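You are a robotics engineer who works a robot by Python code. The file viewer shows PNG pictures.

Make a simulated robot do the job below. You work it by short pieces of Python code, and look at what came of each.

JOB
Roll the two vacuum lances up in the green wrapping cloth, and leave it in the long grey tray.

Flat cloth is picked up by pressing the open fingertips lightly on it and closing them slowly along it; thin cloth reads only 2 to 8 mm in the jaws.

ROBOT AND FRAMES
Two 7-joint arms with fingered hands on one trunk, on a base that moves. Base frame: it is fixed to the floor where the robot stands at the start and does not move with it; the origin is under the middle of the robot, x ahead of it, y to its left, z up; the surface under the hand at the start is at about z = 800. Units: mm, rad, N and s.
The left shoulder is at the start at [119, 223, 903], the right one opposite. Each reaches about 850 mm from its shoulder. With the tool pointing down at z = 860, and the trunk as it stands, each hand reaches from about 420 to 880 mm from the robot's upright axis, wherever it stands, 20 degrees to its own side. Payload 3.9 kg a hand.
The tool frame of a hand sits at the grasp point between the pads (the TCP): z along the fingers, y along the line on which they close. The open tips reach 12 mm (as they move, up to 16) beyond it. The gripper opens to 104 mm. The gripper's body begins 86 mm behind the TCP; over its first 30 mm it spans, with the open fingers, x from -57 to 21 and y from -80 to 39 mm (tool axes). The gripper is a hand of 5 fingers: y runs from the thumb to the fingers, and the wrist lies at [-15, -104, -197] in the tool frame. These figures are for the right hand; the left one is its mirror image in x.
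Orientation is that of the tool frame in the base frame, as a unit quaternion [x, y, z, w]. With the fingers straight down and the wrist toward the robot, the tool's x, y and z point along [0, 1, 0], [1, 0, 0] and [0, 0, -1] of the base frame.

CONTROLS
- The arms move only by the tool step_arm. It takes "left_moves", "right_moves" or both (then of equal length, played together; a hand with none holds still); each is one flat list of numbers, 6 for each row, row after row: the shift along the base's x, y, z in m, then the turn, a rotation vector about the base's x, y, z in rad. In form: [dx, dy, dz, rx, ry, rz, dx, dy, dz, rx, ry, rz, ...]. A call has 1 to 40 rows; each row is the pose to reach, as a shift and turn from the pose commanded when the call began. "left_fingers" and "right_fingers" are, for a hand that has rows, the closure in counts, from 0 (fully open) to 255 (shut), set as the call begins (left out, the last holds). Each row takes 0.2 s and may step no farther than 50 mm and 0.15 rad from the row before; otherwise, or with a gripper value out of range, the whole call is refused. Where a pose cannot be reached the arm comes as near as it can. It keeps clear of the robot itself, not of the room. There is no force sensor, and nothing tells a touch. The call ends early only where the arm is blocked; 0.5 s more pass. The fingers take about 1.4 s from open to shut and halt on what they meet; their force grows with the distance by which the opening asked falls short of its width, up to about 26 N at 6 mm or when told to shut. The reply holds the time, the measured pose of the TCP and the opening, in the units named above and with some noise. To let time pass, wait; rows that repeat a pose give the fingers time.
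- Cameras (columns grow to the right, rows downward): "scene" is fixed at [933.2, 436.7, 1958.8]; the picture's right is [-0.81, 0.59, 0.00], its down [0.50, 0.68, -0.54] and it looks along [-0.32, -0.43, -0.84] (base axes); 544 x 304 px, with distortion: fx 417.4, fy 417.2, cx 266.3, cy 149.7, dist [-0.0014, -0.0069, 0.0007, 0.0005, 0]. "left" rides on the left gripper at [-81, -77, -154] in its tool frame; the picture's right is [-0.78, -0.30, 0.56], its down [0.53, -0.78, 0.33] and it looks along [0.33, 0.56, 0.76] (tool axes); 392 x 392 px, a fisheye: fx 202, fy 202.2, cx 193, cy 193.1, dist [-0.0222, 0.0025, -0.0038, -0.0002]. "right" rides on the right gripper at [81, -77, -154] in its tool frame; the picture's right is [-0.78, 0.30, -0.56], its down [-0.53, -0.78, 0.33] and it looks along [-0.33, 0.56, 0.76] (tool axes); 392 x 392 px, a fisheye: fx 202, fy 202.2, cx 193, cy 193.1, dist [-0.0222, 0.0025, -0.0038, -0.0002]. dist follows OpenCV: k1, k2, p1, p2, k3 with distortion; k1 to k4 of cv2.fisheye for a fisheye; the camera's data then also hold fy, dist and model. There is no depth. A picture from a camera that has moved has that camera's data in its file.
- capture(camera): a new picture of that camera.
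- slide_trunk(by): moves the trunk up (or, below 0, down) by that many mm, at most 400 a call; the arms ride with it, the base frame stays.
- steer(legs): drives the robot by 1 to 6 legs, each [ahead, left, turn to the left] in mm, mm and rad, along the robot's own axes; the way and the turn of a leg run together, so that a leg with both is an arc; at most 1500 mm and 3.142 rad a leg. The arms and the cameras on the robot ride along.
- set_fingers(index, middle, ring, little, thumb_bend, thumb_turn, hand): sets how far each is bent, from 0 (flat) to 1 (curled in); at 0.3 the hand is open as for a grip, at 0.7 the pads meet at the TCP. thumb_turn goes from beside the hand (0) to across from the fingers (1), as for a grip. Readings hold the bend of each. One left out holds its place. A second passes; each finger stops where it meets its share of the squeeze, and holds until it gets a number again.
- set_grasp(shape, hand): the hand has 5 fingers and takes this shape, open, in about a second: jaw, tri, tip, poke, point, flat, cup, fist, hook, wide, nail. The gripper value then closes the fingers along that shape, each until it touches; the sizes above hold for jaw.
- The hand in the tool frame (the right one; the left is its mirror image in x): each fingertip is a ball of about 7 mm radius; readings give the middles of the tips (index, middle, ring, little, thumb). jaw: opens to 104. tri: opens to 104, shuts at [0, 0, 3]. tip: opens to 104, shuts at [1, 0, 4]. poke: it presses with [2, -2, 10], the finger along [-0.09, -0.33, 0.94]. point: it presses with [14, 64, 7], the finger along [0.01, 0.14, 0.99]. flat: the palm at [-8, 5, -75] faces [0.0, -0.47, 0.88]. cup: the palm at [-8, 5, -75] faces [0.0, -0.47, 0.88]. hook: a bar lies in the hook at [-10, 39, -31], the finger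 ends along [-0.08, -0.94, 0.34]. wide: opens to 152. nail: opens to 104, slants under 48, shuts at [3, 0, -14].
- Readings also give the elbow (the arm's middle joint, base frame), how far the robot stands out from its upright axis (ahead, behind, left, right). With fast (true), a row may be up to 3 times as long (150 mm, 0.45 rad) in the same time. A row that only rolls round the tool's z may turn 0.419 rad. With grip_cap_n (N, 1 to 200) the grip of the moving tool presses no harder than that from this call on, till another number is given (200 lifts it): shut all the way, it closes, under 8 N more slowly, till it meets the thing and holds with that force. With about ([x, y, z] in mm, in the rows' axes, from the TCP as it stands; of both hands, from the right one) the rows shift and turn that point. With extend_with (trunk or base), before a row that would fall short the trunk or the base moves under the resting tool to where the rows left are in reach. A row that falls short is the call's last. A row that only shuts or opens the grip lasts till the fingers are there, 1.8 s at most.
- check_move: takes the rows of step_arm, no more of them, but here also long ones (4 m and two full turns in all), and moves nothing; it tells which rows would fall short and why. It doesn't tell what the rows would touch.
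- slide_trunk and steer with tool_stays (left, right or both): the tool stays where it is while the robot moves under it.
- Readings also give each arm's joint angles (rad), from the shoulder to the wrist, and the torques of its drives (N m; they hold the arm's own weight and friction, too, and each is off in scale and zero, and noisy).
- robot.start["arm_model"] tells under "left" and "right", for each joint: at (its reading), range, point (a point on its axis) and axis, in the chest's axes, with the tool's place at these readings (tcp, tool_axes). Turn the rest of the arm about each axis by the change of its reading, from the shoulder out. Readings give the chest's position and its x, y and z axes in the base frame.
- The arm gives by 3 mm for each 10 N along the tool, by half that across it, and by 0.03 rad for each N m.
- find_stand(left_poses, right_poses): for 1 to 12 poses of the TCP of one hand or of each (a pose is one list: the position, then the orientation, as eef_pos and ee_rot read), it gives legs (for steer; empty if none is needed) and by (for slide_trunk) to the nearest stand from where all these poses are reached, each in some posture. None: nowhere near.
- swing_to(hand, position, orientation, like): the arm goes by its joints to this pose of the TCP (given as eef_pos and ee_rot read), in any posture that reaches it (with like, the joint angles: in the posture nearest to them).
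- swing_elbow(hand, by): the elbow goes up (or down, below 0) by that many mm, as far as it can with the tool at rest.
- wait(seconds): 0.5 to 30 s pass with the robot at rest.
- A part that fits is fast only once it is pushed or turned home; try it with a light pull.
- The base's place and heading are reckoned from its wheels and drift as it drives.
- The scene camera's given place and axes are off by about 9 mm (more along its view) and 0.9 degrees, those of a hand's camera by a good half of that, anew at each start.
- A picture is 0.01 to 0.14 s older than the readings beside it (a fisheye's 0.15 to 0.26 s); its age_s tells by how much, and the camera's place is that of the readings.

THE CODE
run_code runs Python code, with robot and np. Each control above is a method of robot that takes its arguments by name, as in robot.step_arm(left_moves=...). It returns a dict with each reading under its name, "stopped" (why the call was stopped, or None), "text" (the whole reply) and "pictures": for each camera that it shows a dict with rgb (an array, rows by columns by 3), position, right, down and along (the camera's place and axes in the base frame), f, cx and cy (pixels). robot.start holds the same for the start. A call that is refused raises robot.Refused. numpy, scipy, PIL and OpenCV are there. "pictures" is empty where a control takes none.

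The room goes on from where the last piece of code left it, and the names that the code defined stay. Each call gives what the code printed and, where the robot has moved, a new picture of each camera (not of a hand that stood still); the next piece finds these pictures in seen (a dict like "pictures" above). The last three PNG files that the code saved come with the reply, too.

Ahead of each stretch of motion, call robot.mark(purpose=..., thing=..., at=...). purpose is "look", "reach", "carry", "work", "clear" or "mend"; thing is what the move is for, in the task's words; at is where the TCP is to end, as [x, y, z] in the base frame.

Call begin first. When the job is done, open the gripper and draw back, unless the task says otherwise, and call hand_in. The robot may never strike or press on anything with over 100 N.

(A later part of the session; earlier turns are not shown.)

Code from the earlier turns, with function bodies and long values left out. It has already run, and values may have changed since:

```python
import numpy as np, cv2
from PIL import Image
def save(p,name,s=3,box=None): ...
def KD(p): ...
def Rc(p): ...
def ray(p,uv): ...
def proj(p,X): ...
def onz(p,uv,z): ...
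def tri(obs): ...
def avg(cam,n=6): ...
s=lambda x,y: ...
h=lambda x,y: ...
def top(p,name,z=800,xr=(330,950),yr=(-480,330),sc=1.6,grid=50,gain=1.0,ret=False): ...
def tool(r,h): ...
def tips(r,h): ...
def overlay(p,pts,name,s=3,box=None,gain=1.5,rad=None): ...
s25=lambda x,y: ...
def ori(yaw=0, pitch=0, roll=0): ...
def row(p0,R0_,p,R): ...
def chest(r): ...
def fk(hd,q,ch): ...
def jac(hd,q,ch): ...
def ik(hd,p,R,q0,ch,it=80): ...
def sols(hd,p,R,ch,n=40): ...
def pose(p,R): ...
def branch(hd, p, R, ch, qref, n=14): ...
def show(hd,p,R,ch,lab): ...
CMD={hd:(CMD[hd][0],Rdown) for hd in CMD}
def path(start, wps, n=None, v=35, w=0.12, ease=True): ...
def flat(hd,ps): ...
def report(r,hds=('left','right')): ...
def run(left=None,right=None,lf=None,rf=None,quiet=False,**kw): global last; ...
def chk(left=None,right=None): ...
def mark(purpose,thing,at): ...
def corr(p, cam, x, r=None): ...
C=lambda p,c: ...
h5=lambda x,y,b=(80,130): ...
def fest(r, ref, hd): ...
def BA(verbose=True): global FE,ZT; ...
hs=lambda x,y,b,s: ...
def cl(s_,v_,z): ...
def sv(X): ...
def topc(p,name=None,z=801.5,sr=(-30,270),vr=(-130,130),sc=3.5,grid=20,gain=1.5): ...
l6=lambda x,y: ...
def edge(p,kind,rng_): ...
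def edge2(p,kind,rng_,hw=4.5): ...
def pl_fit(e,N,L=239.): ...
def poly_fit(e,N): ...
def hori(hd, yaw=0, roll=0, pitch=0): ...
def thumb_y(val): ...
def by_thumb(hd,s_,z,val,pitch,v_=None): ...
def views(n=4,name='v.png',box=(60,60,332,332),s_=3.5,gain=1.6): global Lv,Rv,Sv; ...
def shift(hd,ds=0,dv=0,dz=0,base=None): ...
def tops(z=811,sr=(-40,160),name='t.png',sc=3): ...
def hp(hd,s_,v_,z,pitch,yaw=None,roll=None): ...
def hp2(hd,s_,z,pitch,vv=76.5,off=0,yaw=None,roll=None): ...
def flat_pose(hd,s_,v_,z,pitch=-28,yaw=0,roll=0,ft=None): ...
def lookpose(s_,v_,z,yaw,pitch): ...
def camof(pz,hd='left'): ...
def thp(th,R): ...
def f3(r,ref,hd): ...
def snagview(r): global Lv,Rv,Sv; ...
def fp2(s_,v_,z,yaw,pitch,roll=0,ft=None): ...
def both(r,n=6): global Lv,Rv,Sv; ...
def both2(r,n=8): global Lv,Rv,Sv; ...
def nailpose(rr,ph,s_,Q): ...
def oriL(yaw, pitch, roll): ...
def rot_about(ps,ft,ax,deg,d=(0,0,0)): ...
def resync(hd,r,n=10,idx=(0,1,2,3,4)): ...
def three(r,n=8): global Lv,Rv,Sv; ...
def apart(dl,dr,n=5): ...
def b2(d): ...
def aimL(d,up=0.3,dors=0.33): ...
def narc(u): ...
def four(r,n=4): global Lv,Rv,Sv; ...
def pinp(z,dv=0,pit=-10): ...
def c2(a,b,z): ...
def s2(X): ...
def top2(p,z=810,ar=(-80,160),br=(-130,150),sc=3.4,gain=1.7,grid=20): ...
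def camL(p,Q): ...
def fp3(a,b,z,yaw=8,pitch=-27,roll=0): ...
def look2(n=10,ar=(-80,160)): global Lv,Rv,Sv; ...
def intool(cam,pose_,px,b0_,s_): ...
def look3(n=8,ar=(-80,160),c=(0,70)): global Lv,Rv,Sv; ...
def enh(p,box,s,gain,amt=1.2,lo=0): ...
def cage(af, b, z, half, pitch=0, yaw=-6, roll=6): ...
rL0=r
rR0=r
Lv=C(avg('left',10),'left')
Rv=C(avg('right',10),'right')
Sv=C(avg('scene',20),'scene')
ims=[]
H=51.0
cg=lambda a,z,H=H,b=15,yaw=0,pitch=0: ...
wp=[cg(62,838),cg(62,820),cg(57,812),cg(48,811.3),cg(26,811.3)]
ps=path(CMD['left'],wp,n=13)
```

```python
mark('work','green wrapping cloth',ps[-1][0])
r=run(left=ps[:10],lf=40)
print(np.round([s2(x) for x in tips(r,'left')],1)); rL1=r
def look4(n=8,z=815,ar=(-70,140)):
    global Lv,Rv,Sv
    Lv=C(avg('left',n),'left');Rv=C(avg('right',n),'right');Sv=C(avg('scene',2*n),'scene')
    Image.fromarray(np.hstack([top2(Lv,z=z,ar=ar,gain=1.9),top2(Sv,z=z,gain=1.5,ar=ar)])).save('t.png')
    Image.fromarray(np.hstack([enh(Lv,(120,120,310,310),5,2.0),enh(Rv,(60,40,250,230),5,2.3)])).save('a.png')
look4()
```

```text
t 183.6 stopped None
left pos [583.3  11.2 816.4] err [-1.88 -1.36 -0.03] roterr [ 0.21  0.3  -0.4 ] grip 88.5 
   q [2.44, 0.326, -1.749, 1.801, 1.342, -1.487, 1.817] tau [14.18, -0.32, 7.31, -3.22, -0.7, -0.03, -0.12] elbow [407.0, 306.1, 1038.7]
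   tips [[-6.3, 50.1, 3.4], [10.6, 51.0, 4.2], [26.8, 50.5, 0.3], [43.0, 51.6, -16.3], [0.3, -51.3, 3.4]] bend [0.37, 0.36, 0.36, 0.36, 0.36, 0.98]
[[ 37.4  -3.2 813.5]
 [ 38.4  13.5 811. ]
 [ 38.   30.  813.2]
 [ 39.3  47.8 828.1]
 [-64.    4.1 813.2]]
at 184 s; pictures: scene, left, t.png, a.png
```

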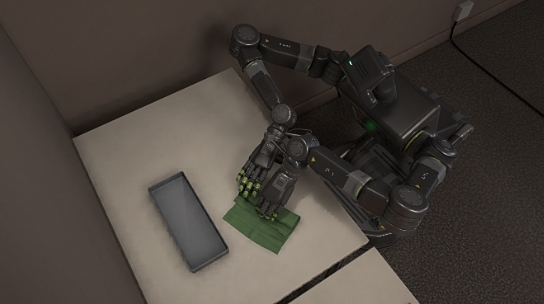

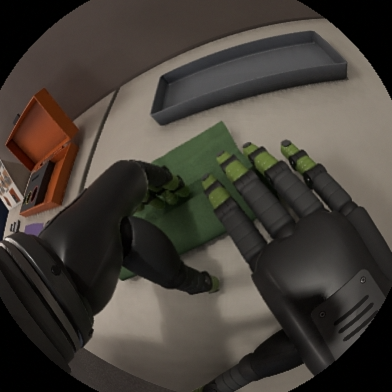

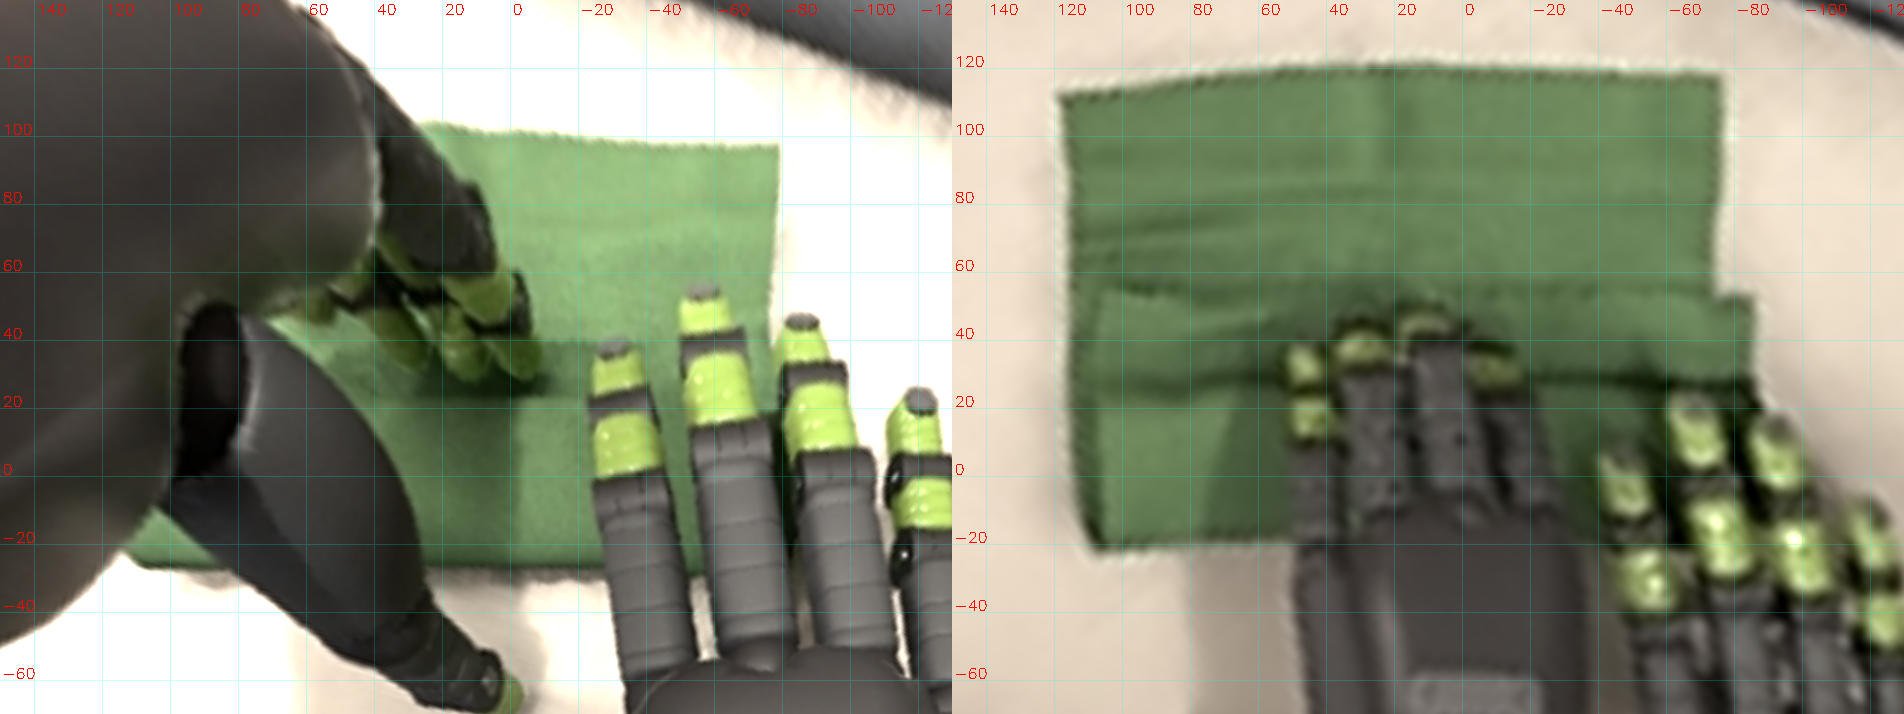

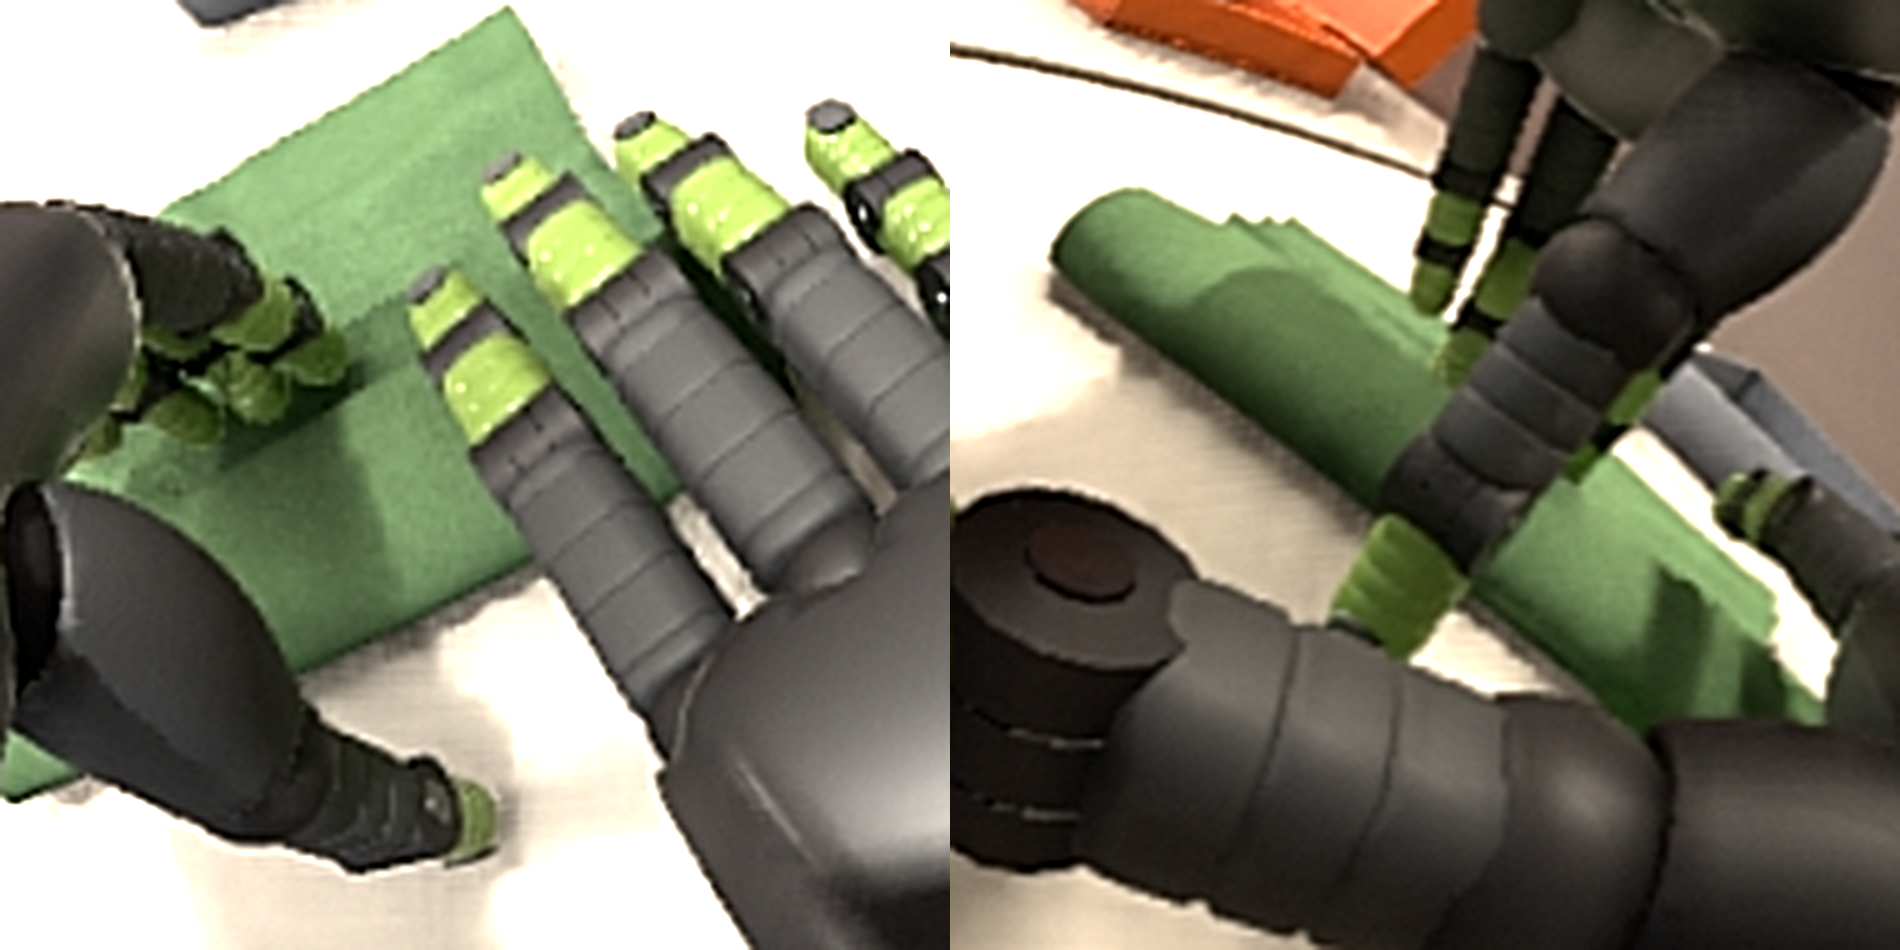

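```python
Sv0=Sv
ps=path(CMD['left'],[cg(24,811.6)],n=5)
r=run(left=ps)
print(np.round([s2(x) for x in tips(r,'left')],1), f3(r,rL1,'left'))
look4()
```

```text
t 185.0 stopped None
left pos [568.4   8.  816.6] err [-1.01  0.5  -0.13] roterr [ 0.28  0.39 -0.4 ] grip 88.2 
   q [2.447, 0.319, -1.735, 1.845, 1.351, -1.511, 1.859] tau [14.15, 0.78, 7.43, -2.69, -0.64, -0.1, -0.03] elbow [406.1, 309.1, 1040.7]
   tips [[-6.1, 51.6, 4.1], [10.6, 51.0, 4.2], [26.8, 50.5, 0.3], [43.0, 51.6, -16.3], [0.3, -51.3, 3.4]] bend [0.36, 0.36, 0.36, 0.36, 0.36, 0.98]
[[ 23.7  -1.6 812.9]
 [ 23.2  15.1 811.1]
 [ 22.9  31.6 813.4]
 [ 24.2  49.3 828.4]
 [-79.1   5.6 813.4]] [ 0.5 -0.3 -0.4]
at 185 s; pictures: scene, left, t.png, a.png
```

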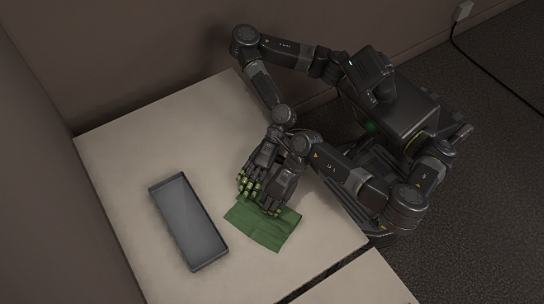

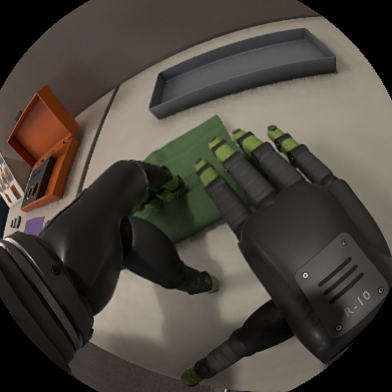

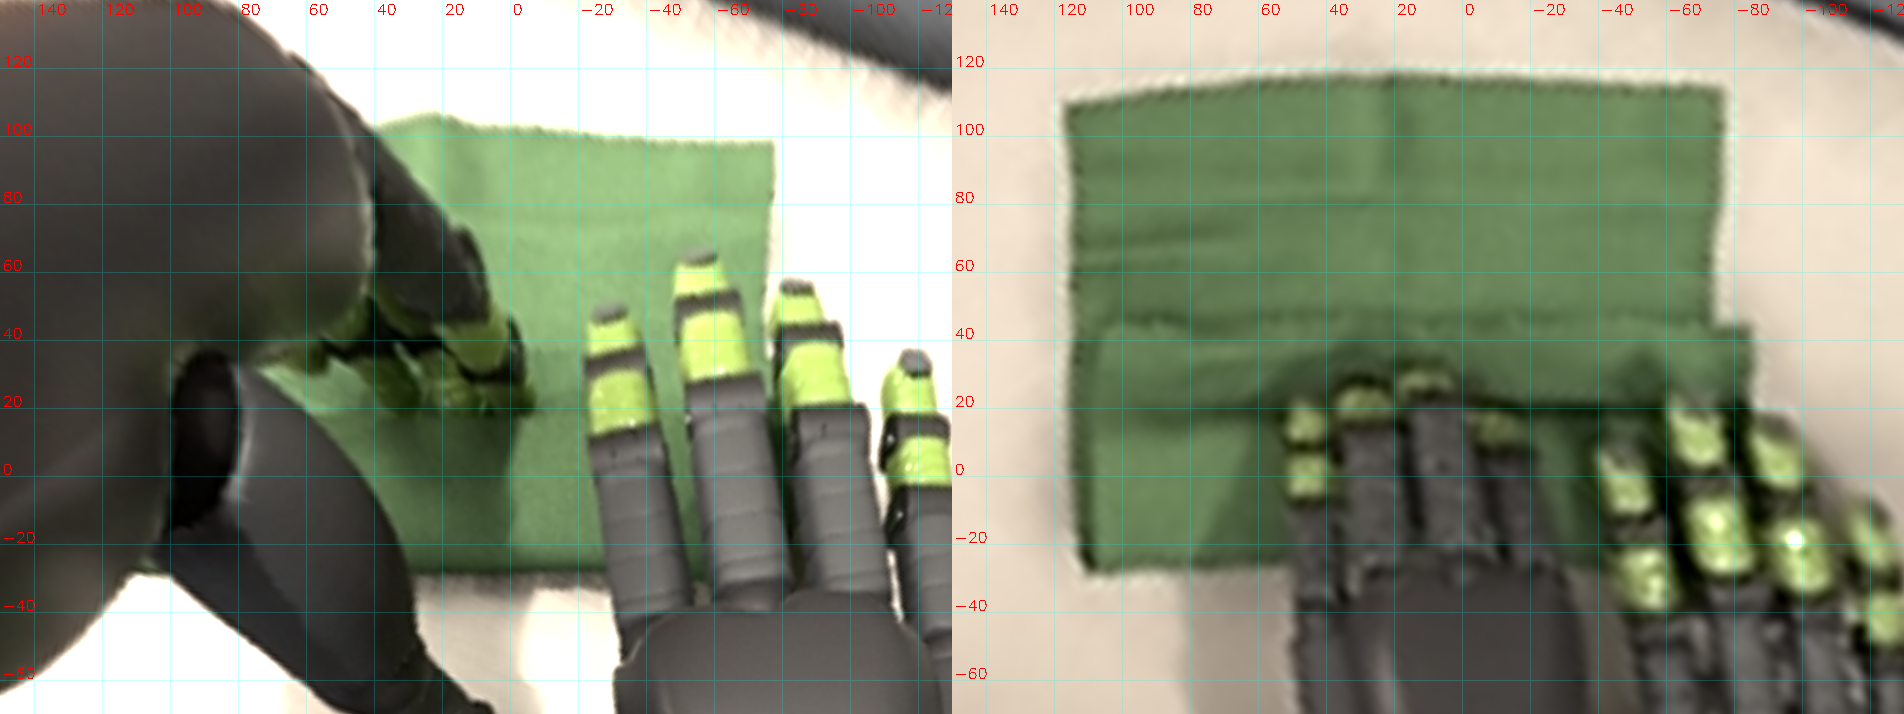

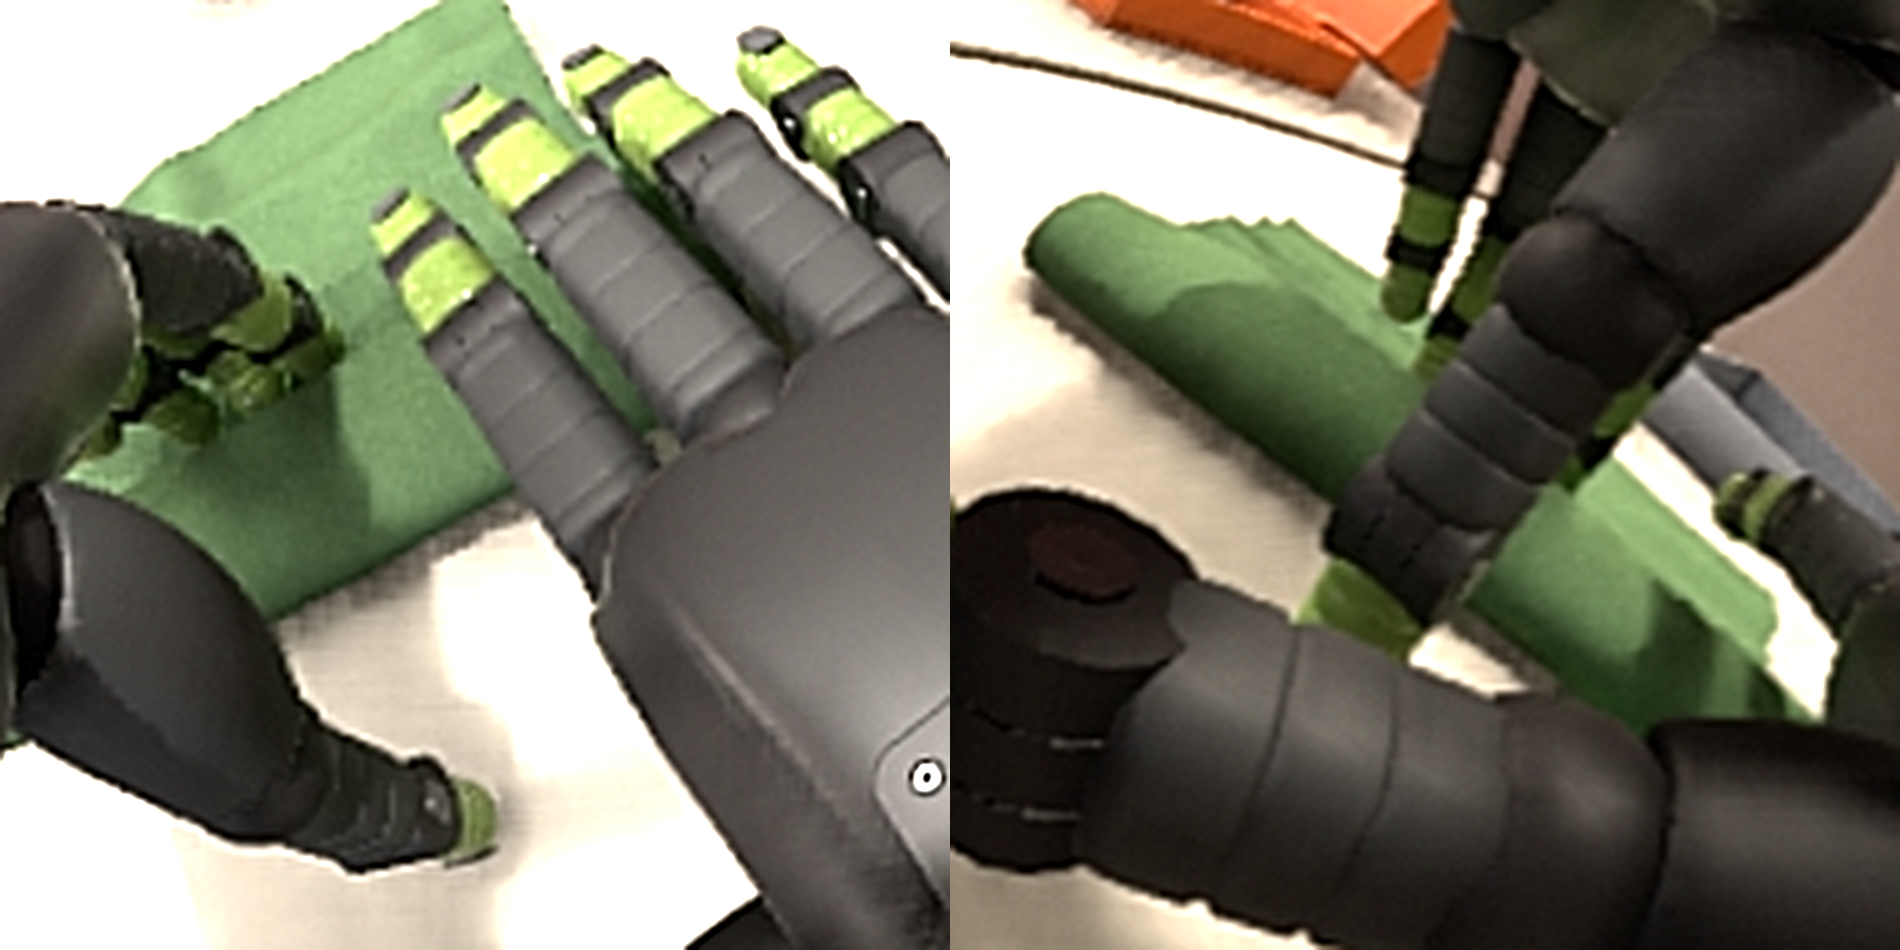

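```python
ps=path(CMD['left'],[cg(16,811.8)],n=4)
t=chk(left=ps); t=chk(right=[fp3(14,-57,826,8,-22)])
Sv1=Sv
r=run(left=ps)
print(np.round([s2(x) for x in tips(r,'left')],1), f3(r,rL1,'left'))
look4()
def prof(S,b0,b1,z=810,ar=(-50,135)):
    aa=np.arange(ar[0],ar[1],0.5); out=[]
    for b in np.arange(b0,b1+.1,2):
        uv=proj(S,np.array([c2(a,b,z) for a in aa])).astype(np.float32)
        out.append(cv2.remap(S['rgb'].astype(np.float32),uv[None,:,0],uv[None,:,1],cv2.INTER_CUBIC)[0])
    return aa,np.mean(out,0)
def edges(S,b0,b1):
    aa,q=prof(S,b0,b1); red=q[:,0]; th=(np.median(red[-12:])+np.median(red[(aa>60)&(aa<95)]))/2
    i=np.where(red<th)[0]; g=q[:,1]; m=(aa>0)&(aa<40)
    return aa[i[0]],aa[m][np.argmin(g[m])],aa[i[-1]]
for S in (Sv0,Sv1,Sv): print([edges(S,*bb) for bb in ((85,100),(-30,-20),(-65,-50))])
```

```text
every row is in reach
left fingertips at the last pose, as now bent (base frame): [[612.0, 14.0, 813.0], [607.0, 30.0, 812.0], [602.0, 46.0, 814.0], [598.0, 63.0, 828.0], [512.0, -11.0, 814.0]]
every row is in reach
right fingertips at the last pose, as now bent (base frame): [[607.0, -24.0, 828.0], [626.0, -40.0, 826.0], [628.0, -64.0, 827.0], [615.0, -95.0, 831.0], [424.0, -7.0, 833.0]]
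t 186.4 stopped None
left pos [561.    4.3 817.8] err [-0.8  -0.75  0.87] roterr [ 0.28  0.39 -0.4 ] grip 88.2 
   q [2.45, 0.312, -1.738, 1.861, 1.356, -1.511, 1.883] tau [13.6, 0.73, 7.15, -2.72, -0.7, 0.01, -0.11] elbow [403.0, 302.3, 1045.8]
   tips [[-6.1, 51.6, 4.1], [10.6, 51.0, 4.2], [26.8, 50.5, 0.3], [43.0, 51.6, -16.3], [0.3, -51.3, 3.4]] bend [0.36, 0.36, 0.36, 0.36, 0.36, 0.98]
[[ 15.5  -2.8 814.1]
 [ 15.1  13.8 812.3]
 [ 14.7  30.3 814.6]
 [ 16.   48.  829.6]
 [-87.3   4.3 814.6]] [-0.4  0.1  0.8]
[(np.float64(-24.5), np.float64(24.5), np.float64(114.0)), (np.float64(-50.0), np.float64(26.5), np.float64(118.5)), (np.float64(-50.0), np.float64(25.5), np.float64(117.0))]
[(np.float64(-30.5), np.float64(16.5), np.float64(112.0)), (np.float64(-50.0), np.float64(17.5), np.float64(115.5)), (np.float64(-50.0), np.float64(3.0), np.float64(113.5))]
[(np.float64(-34.5), np.float64(7.0), np.float64(109.5)), (np.float64(-50.0), np.float64(9.5), np.float64(113.0)), (np.float64(-50.0), np.float64(8.0), np.float64(111.0))]
at 186 s; pictures: scene, left, t.png, a.png
```

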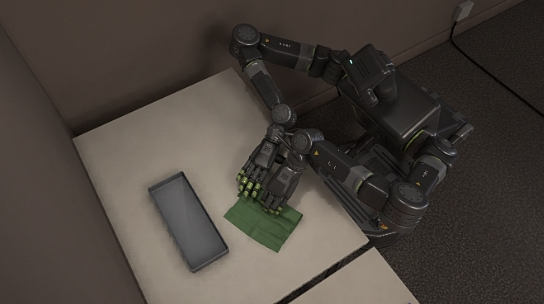

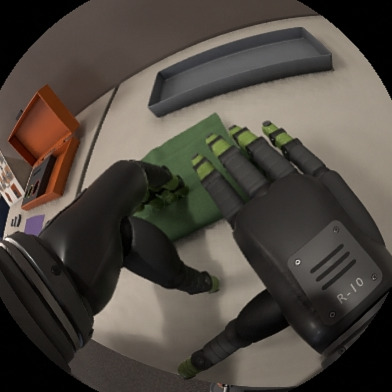

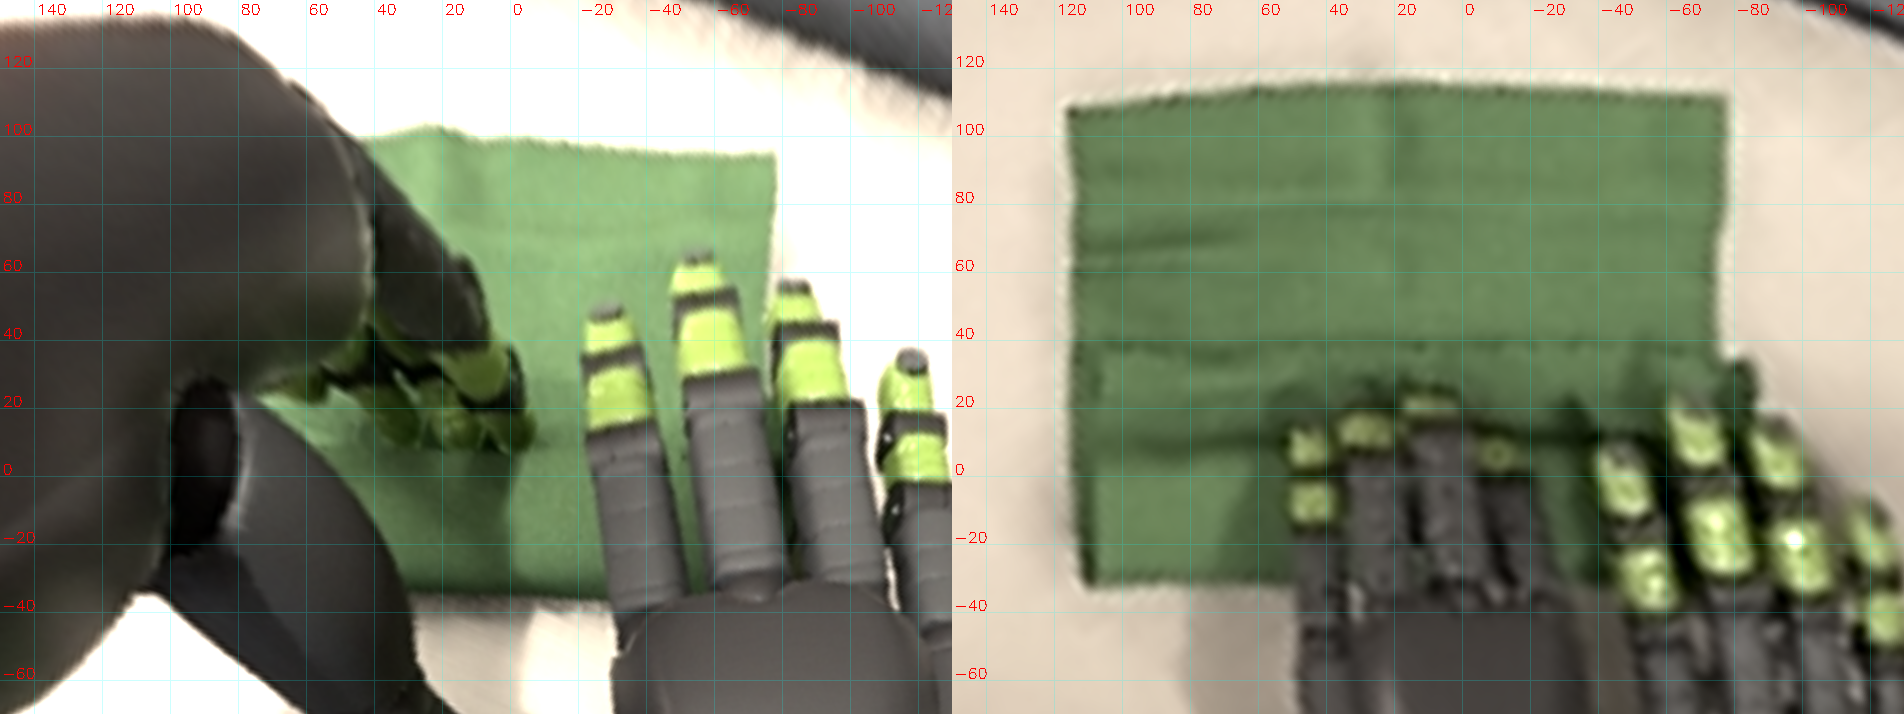

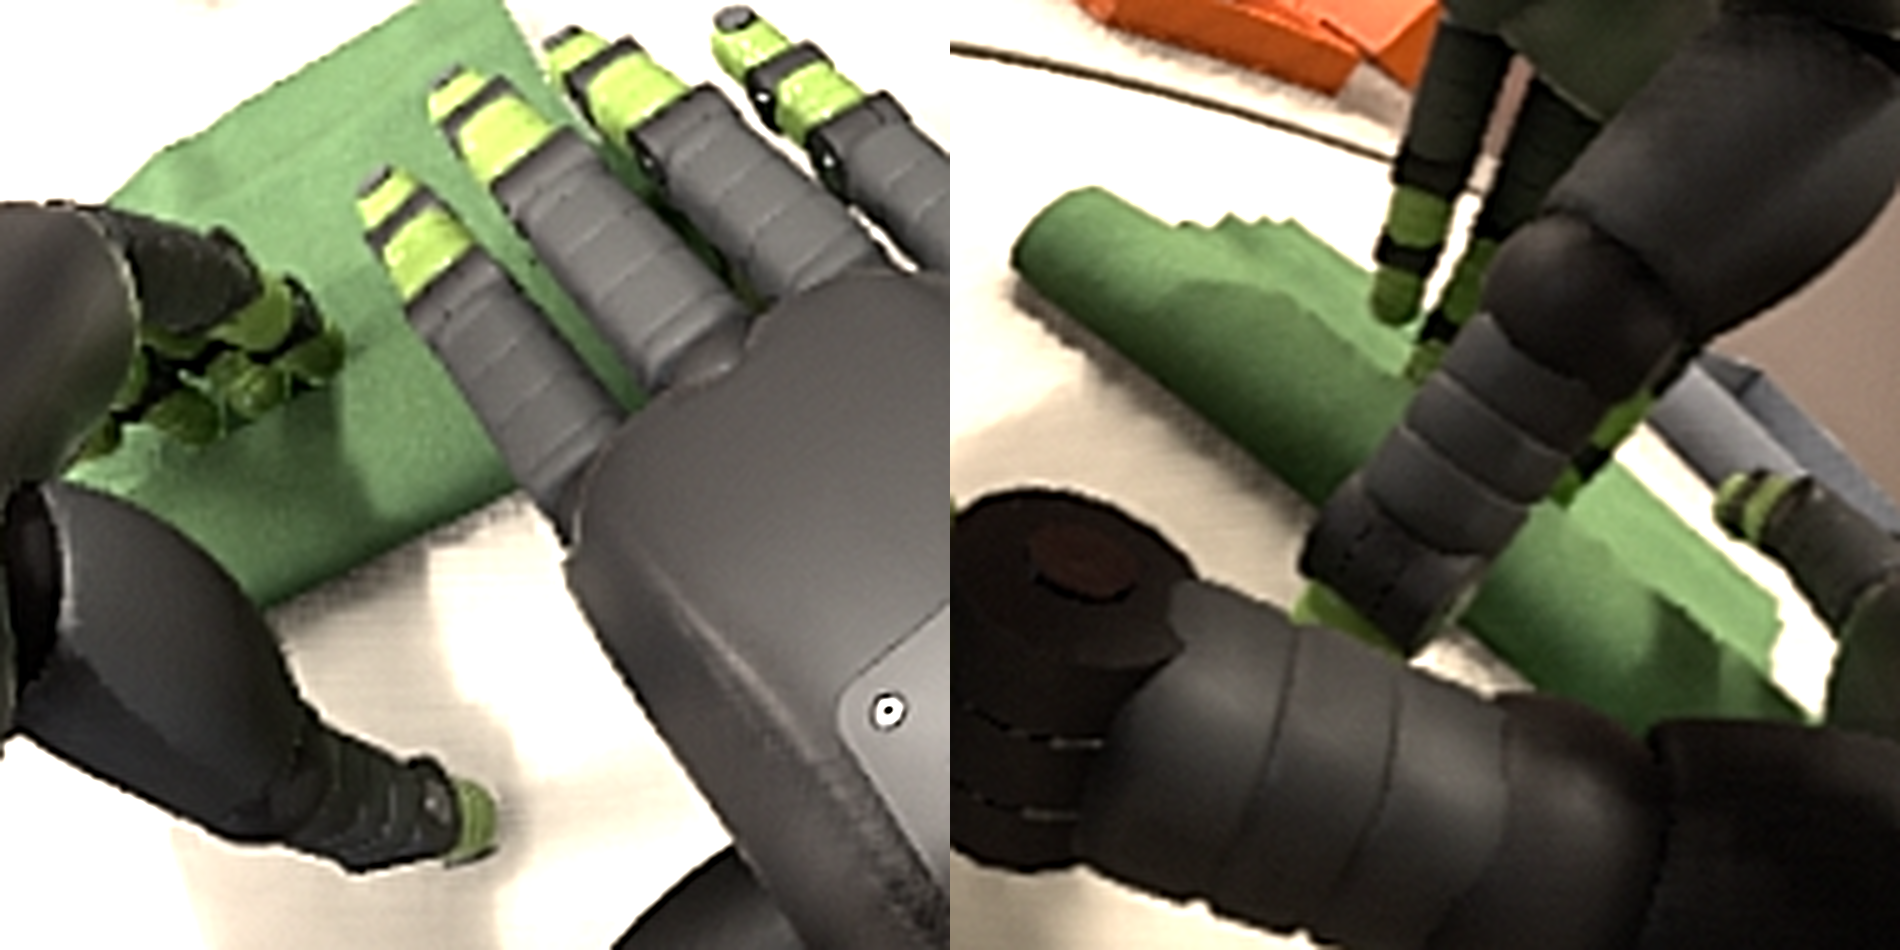

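```python
wpL=[cg(20,818),cg(19,831,b=22),cg(3,835,b=50),cg(-3,831,b=56),cg(-3,825.6,b=56)]
pL=path(CMD['left'],wpL,n=10)
pR=path(CMD['right'],[fp3(17,-58,834,8,-23),fp3(15,-58,826.3,8,-23)],n=10)
t=chk(left=pL,right=pR)
if t.startswith('every'):
    mark('reach','green wrapping cloth',pL[-1][0])
    r=run(left=pL,right=pR)
    print(np.round([s2(x) for x in tips(r,'left')],1), f3(r,rL0,'left'),f3(r,rL1,'left'))
    print(np.round([s2(x) for x in tips(r,'right')],1), f3(r,rR0,'right'))
    look4(); print([edges(Sv,*bb) for bb in ((95,105),(-30,-10),(-65,-50))])
```

```text
every row is in reach
left fingertips at the last pose, as now bent (base frame): [[581.0, 47.0, 827.0], [576.0, 63.0, 825.0], [571.0, 79.0, 828.0], [567.0, 96.0, 842.0], [481.0, 22.0, 827.0]]
right fingertips at the last pose, as now bent (base frame): [[608.0, -25.0, 828.0], [627.0, -41.0, 826.0], [629.0, -65.0, 827.0], [616.0, -95.0, 831.0], [425.0, -7.0, 830.0]]
t 188.9 stopped None
left pos [531.5  38.3 830.6] err [ 0.34  0.03 -0.13] roterr [ 0.3   0.23 -0.39] grip 88.2 
   q [2.515, 0.426, -1.717, 2.011, 1.405, -1.545, 1.906] tau [11.68, -0.78, 6.07, -2.85, -0.56, 0.03, -0.08] elbow [384.4, 340.7, 1057.0]
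   tips [[-6.1, 51.6, 4.1], [10.8, 51.7, 3.8], [26.8, 50.5, 0.3], [43.0, 51.6, -16.3], [0.3, -51.3, 3.4]] bend [0.36, 0.36, 0.36, 0.36, 0.36, 0.98]
right pos [541.7 -68.6 764.7] err [-0.31  1.61 -2.05] roterr [ 1.19 -0.75 -0.02] grip 168.5 
   q [2.262, 0.841, -1.871, 2.372, -2.594, 1.012, -1.642] tau [11.4, -1.75, 6.22, -1.0, -0.87, -0.24, -0.06] elbow [344.6, -455.3, 961.3]
   tips [[11.4, 96.8, -25.0], [-10.3, 105.8, -20.0], [-33.0, 97.8, -24.2], [-55.1, 77.3, -37.6], [106.8, -45.8, -89.0]] bend [0.0, 0.0, 0.0, 0.0, 0.0, 0.04]
[[  -2.1   38.6  827. ]
 [  -1.9   55.4  825.6]
 [  -3.    71.7  827.6]
 [  -1.7   89.4  842.5]
 [-105.    45.7  827.3]] [-0.6 -0.8  3.9] [-2.   0.2  4.7]
[[  -0.8  -38.2  827.3]
 [  12.3  -58.2  826.2]
 [   6.6  -82.   826.4]
 [ -14.3 -107.2  830. ]
 [-168.9   34.6  828.5]] [-0.4 -0.2  0.4]
[(np.float64(-50.0), np.float64(9.0), np.float64(108.5)), (np.float64(-47.0), np.float64(10.0), np.float64(113.5)), (np.float64(-50.0), np.float64(10.0), np.float64(111.0))]
at 189 s; pictures: scene, right, left, t.png, a.png
```

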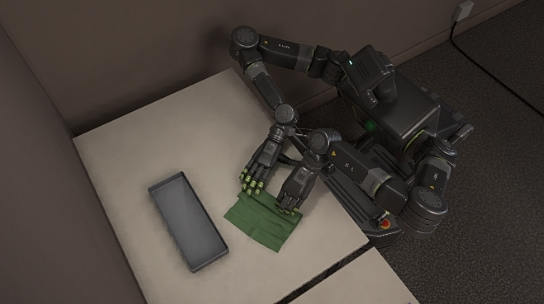

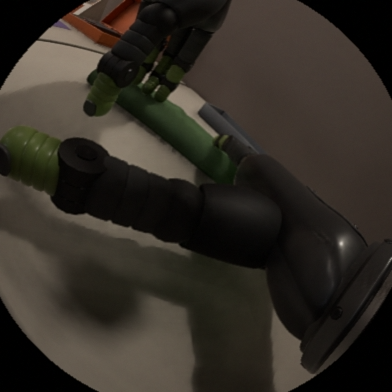

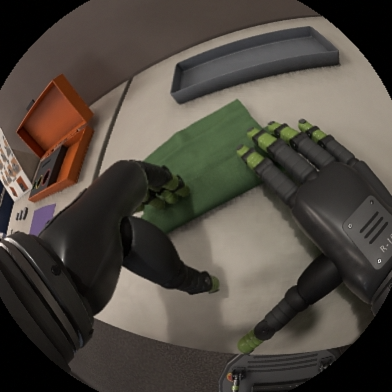

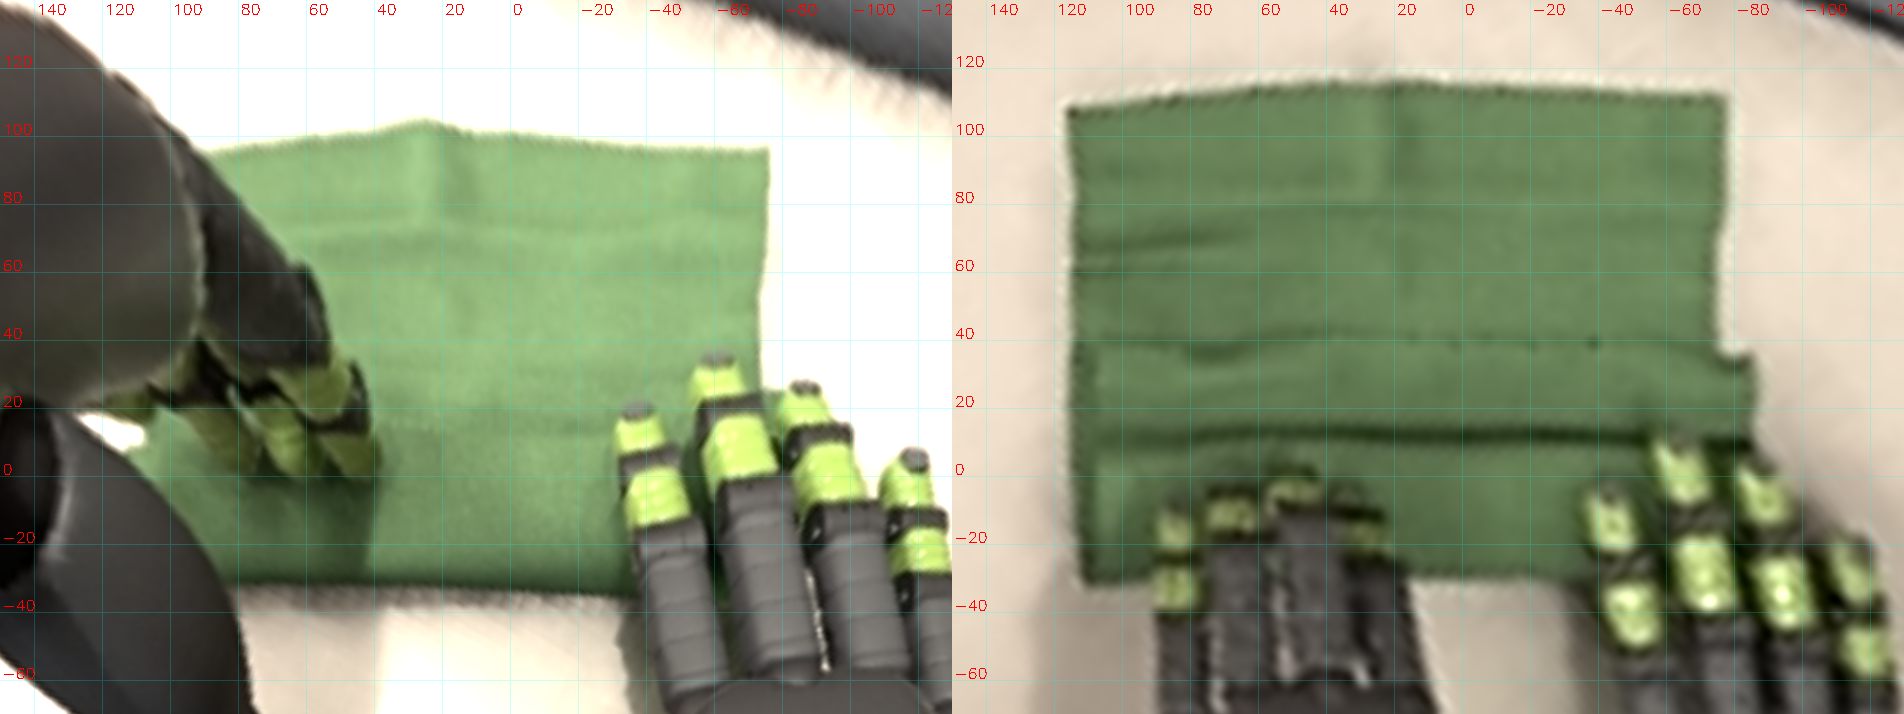

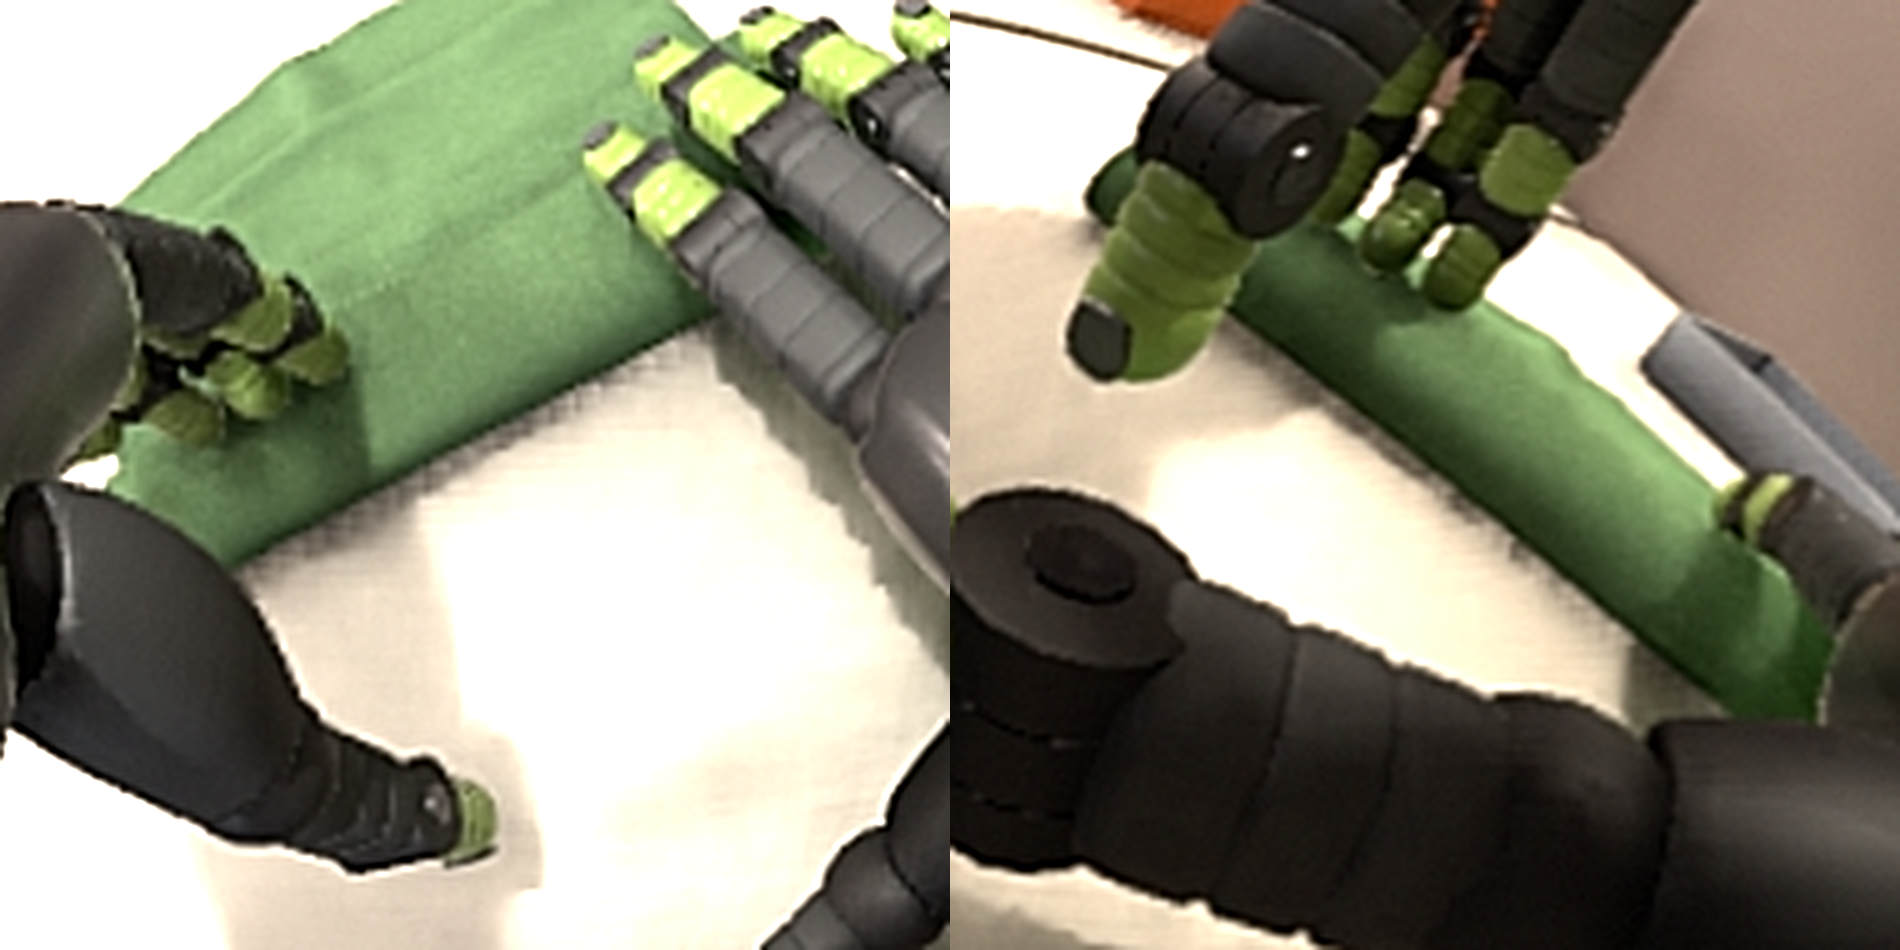

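```python
rL2=r
da=[0,2,7,14,21,27,31,32]
zl=[825.1,825.1,825.6,825.9,825.9,825.8,825.5,825.5]
zr=[824.3,823.4,823.4,823.4,823.3,823.2,823.1,823.1]
pL=[cg(-3+d,z,b=56) for d,z in zip(da,zl)]
pR=[fp3(15+d,-58,z,8,-23) for d,z in zip(da,zr)]
mark('work','green wrapping cloth',pR[-1][0])
r=run(left=pL,right=pR)
print(np.round([s2(x) for x in tips(r,'left')],1), f3(r,rL2,'left'))
print(np.round([s2(x) for x in tips(r,'right')],1), f3(r,rR0,'right'))
look4(); print([edges(Sv,*bb) for bb in ((95,105),(-20,10),(-65,-50))])
```

```text
t 190.9 stopped None
left pos [561.6  48.1 830.8] err [-0.03  0.04  0.17] roterr [ 0.21  0.3  -0.4 ] grip 88.2 
   q [2.487, 0.447, -1.73, 1.93, 1.375, -1.515, 1.813] tau [13.08, -1.06, 6.95, -2.68, -0.87, 0.06, -0.03] elbow [386.9, 346.6, 1048.3]
   tips [[-6.1, 51.6, 4.1], [10.5, 51.2, 4.7], [26.8, 50.5, 0.3], [43.0, 51.6, -16.3], [0.3, -51.3, 3.4]] bend [0.36, 0.36, 0.36, 0.36, 0.36, 0.98]
right pos [572.7 -58.9 762.8] err [ 0.22  1.52 -0.75] roterr [ 1.06 -0.53 -0.03] grip 168.4 
   q [2.265, 0.78, -1.888, 2.258, -2.583, 0.951, -1.651] tau [12.38, -1.45, 6.6, -0.68, -0.92, -0.18, -0.03] elbow [357.4, -441.8, 964.4]
   tips [[11.4, 96.8, -25.0], [-10.3, 105.8, -20.0], [-33.0, 97.8, -24.2], [-55.1, 77.3, -37.6], [106.8, -45.8, -89.0]] bend [0.0, 0.0, 0.0, 0.0, 0.0, 0.04]
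[[ 29.5  38.7 827.1]
 [ 29.2  55.2 824.9]
 [ 28.7  71.8 827.6]
 [ 29.9  89.6 842.5]
 [-73.3  45.8 827.6]] [ 0.1  0.1 -2.9]
[[  31.9  -38.4  825.1]
 [  45.1  -58.4  823.9]
 [  39.3  -82.1  824.2]
 [  18.4 -107.4  827.8]
 [-136.1   34.4  826.9]] [ 1.2  1.3 -1.5]
[(np.float64(-50.0), np.float64(13.0), np.float64(108.5)), (np.float64(-50.0), np.float64(12.5), np.float64(114.0)), (np.float64(-50.0), np.float64(22.0), np.float64(111.5))]
at 191 s; pictures: scene, right, left, t.png, a.png
```

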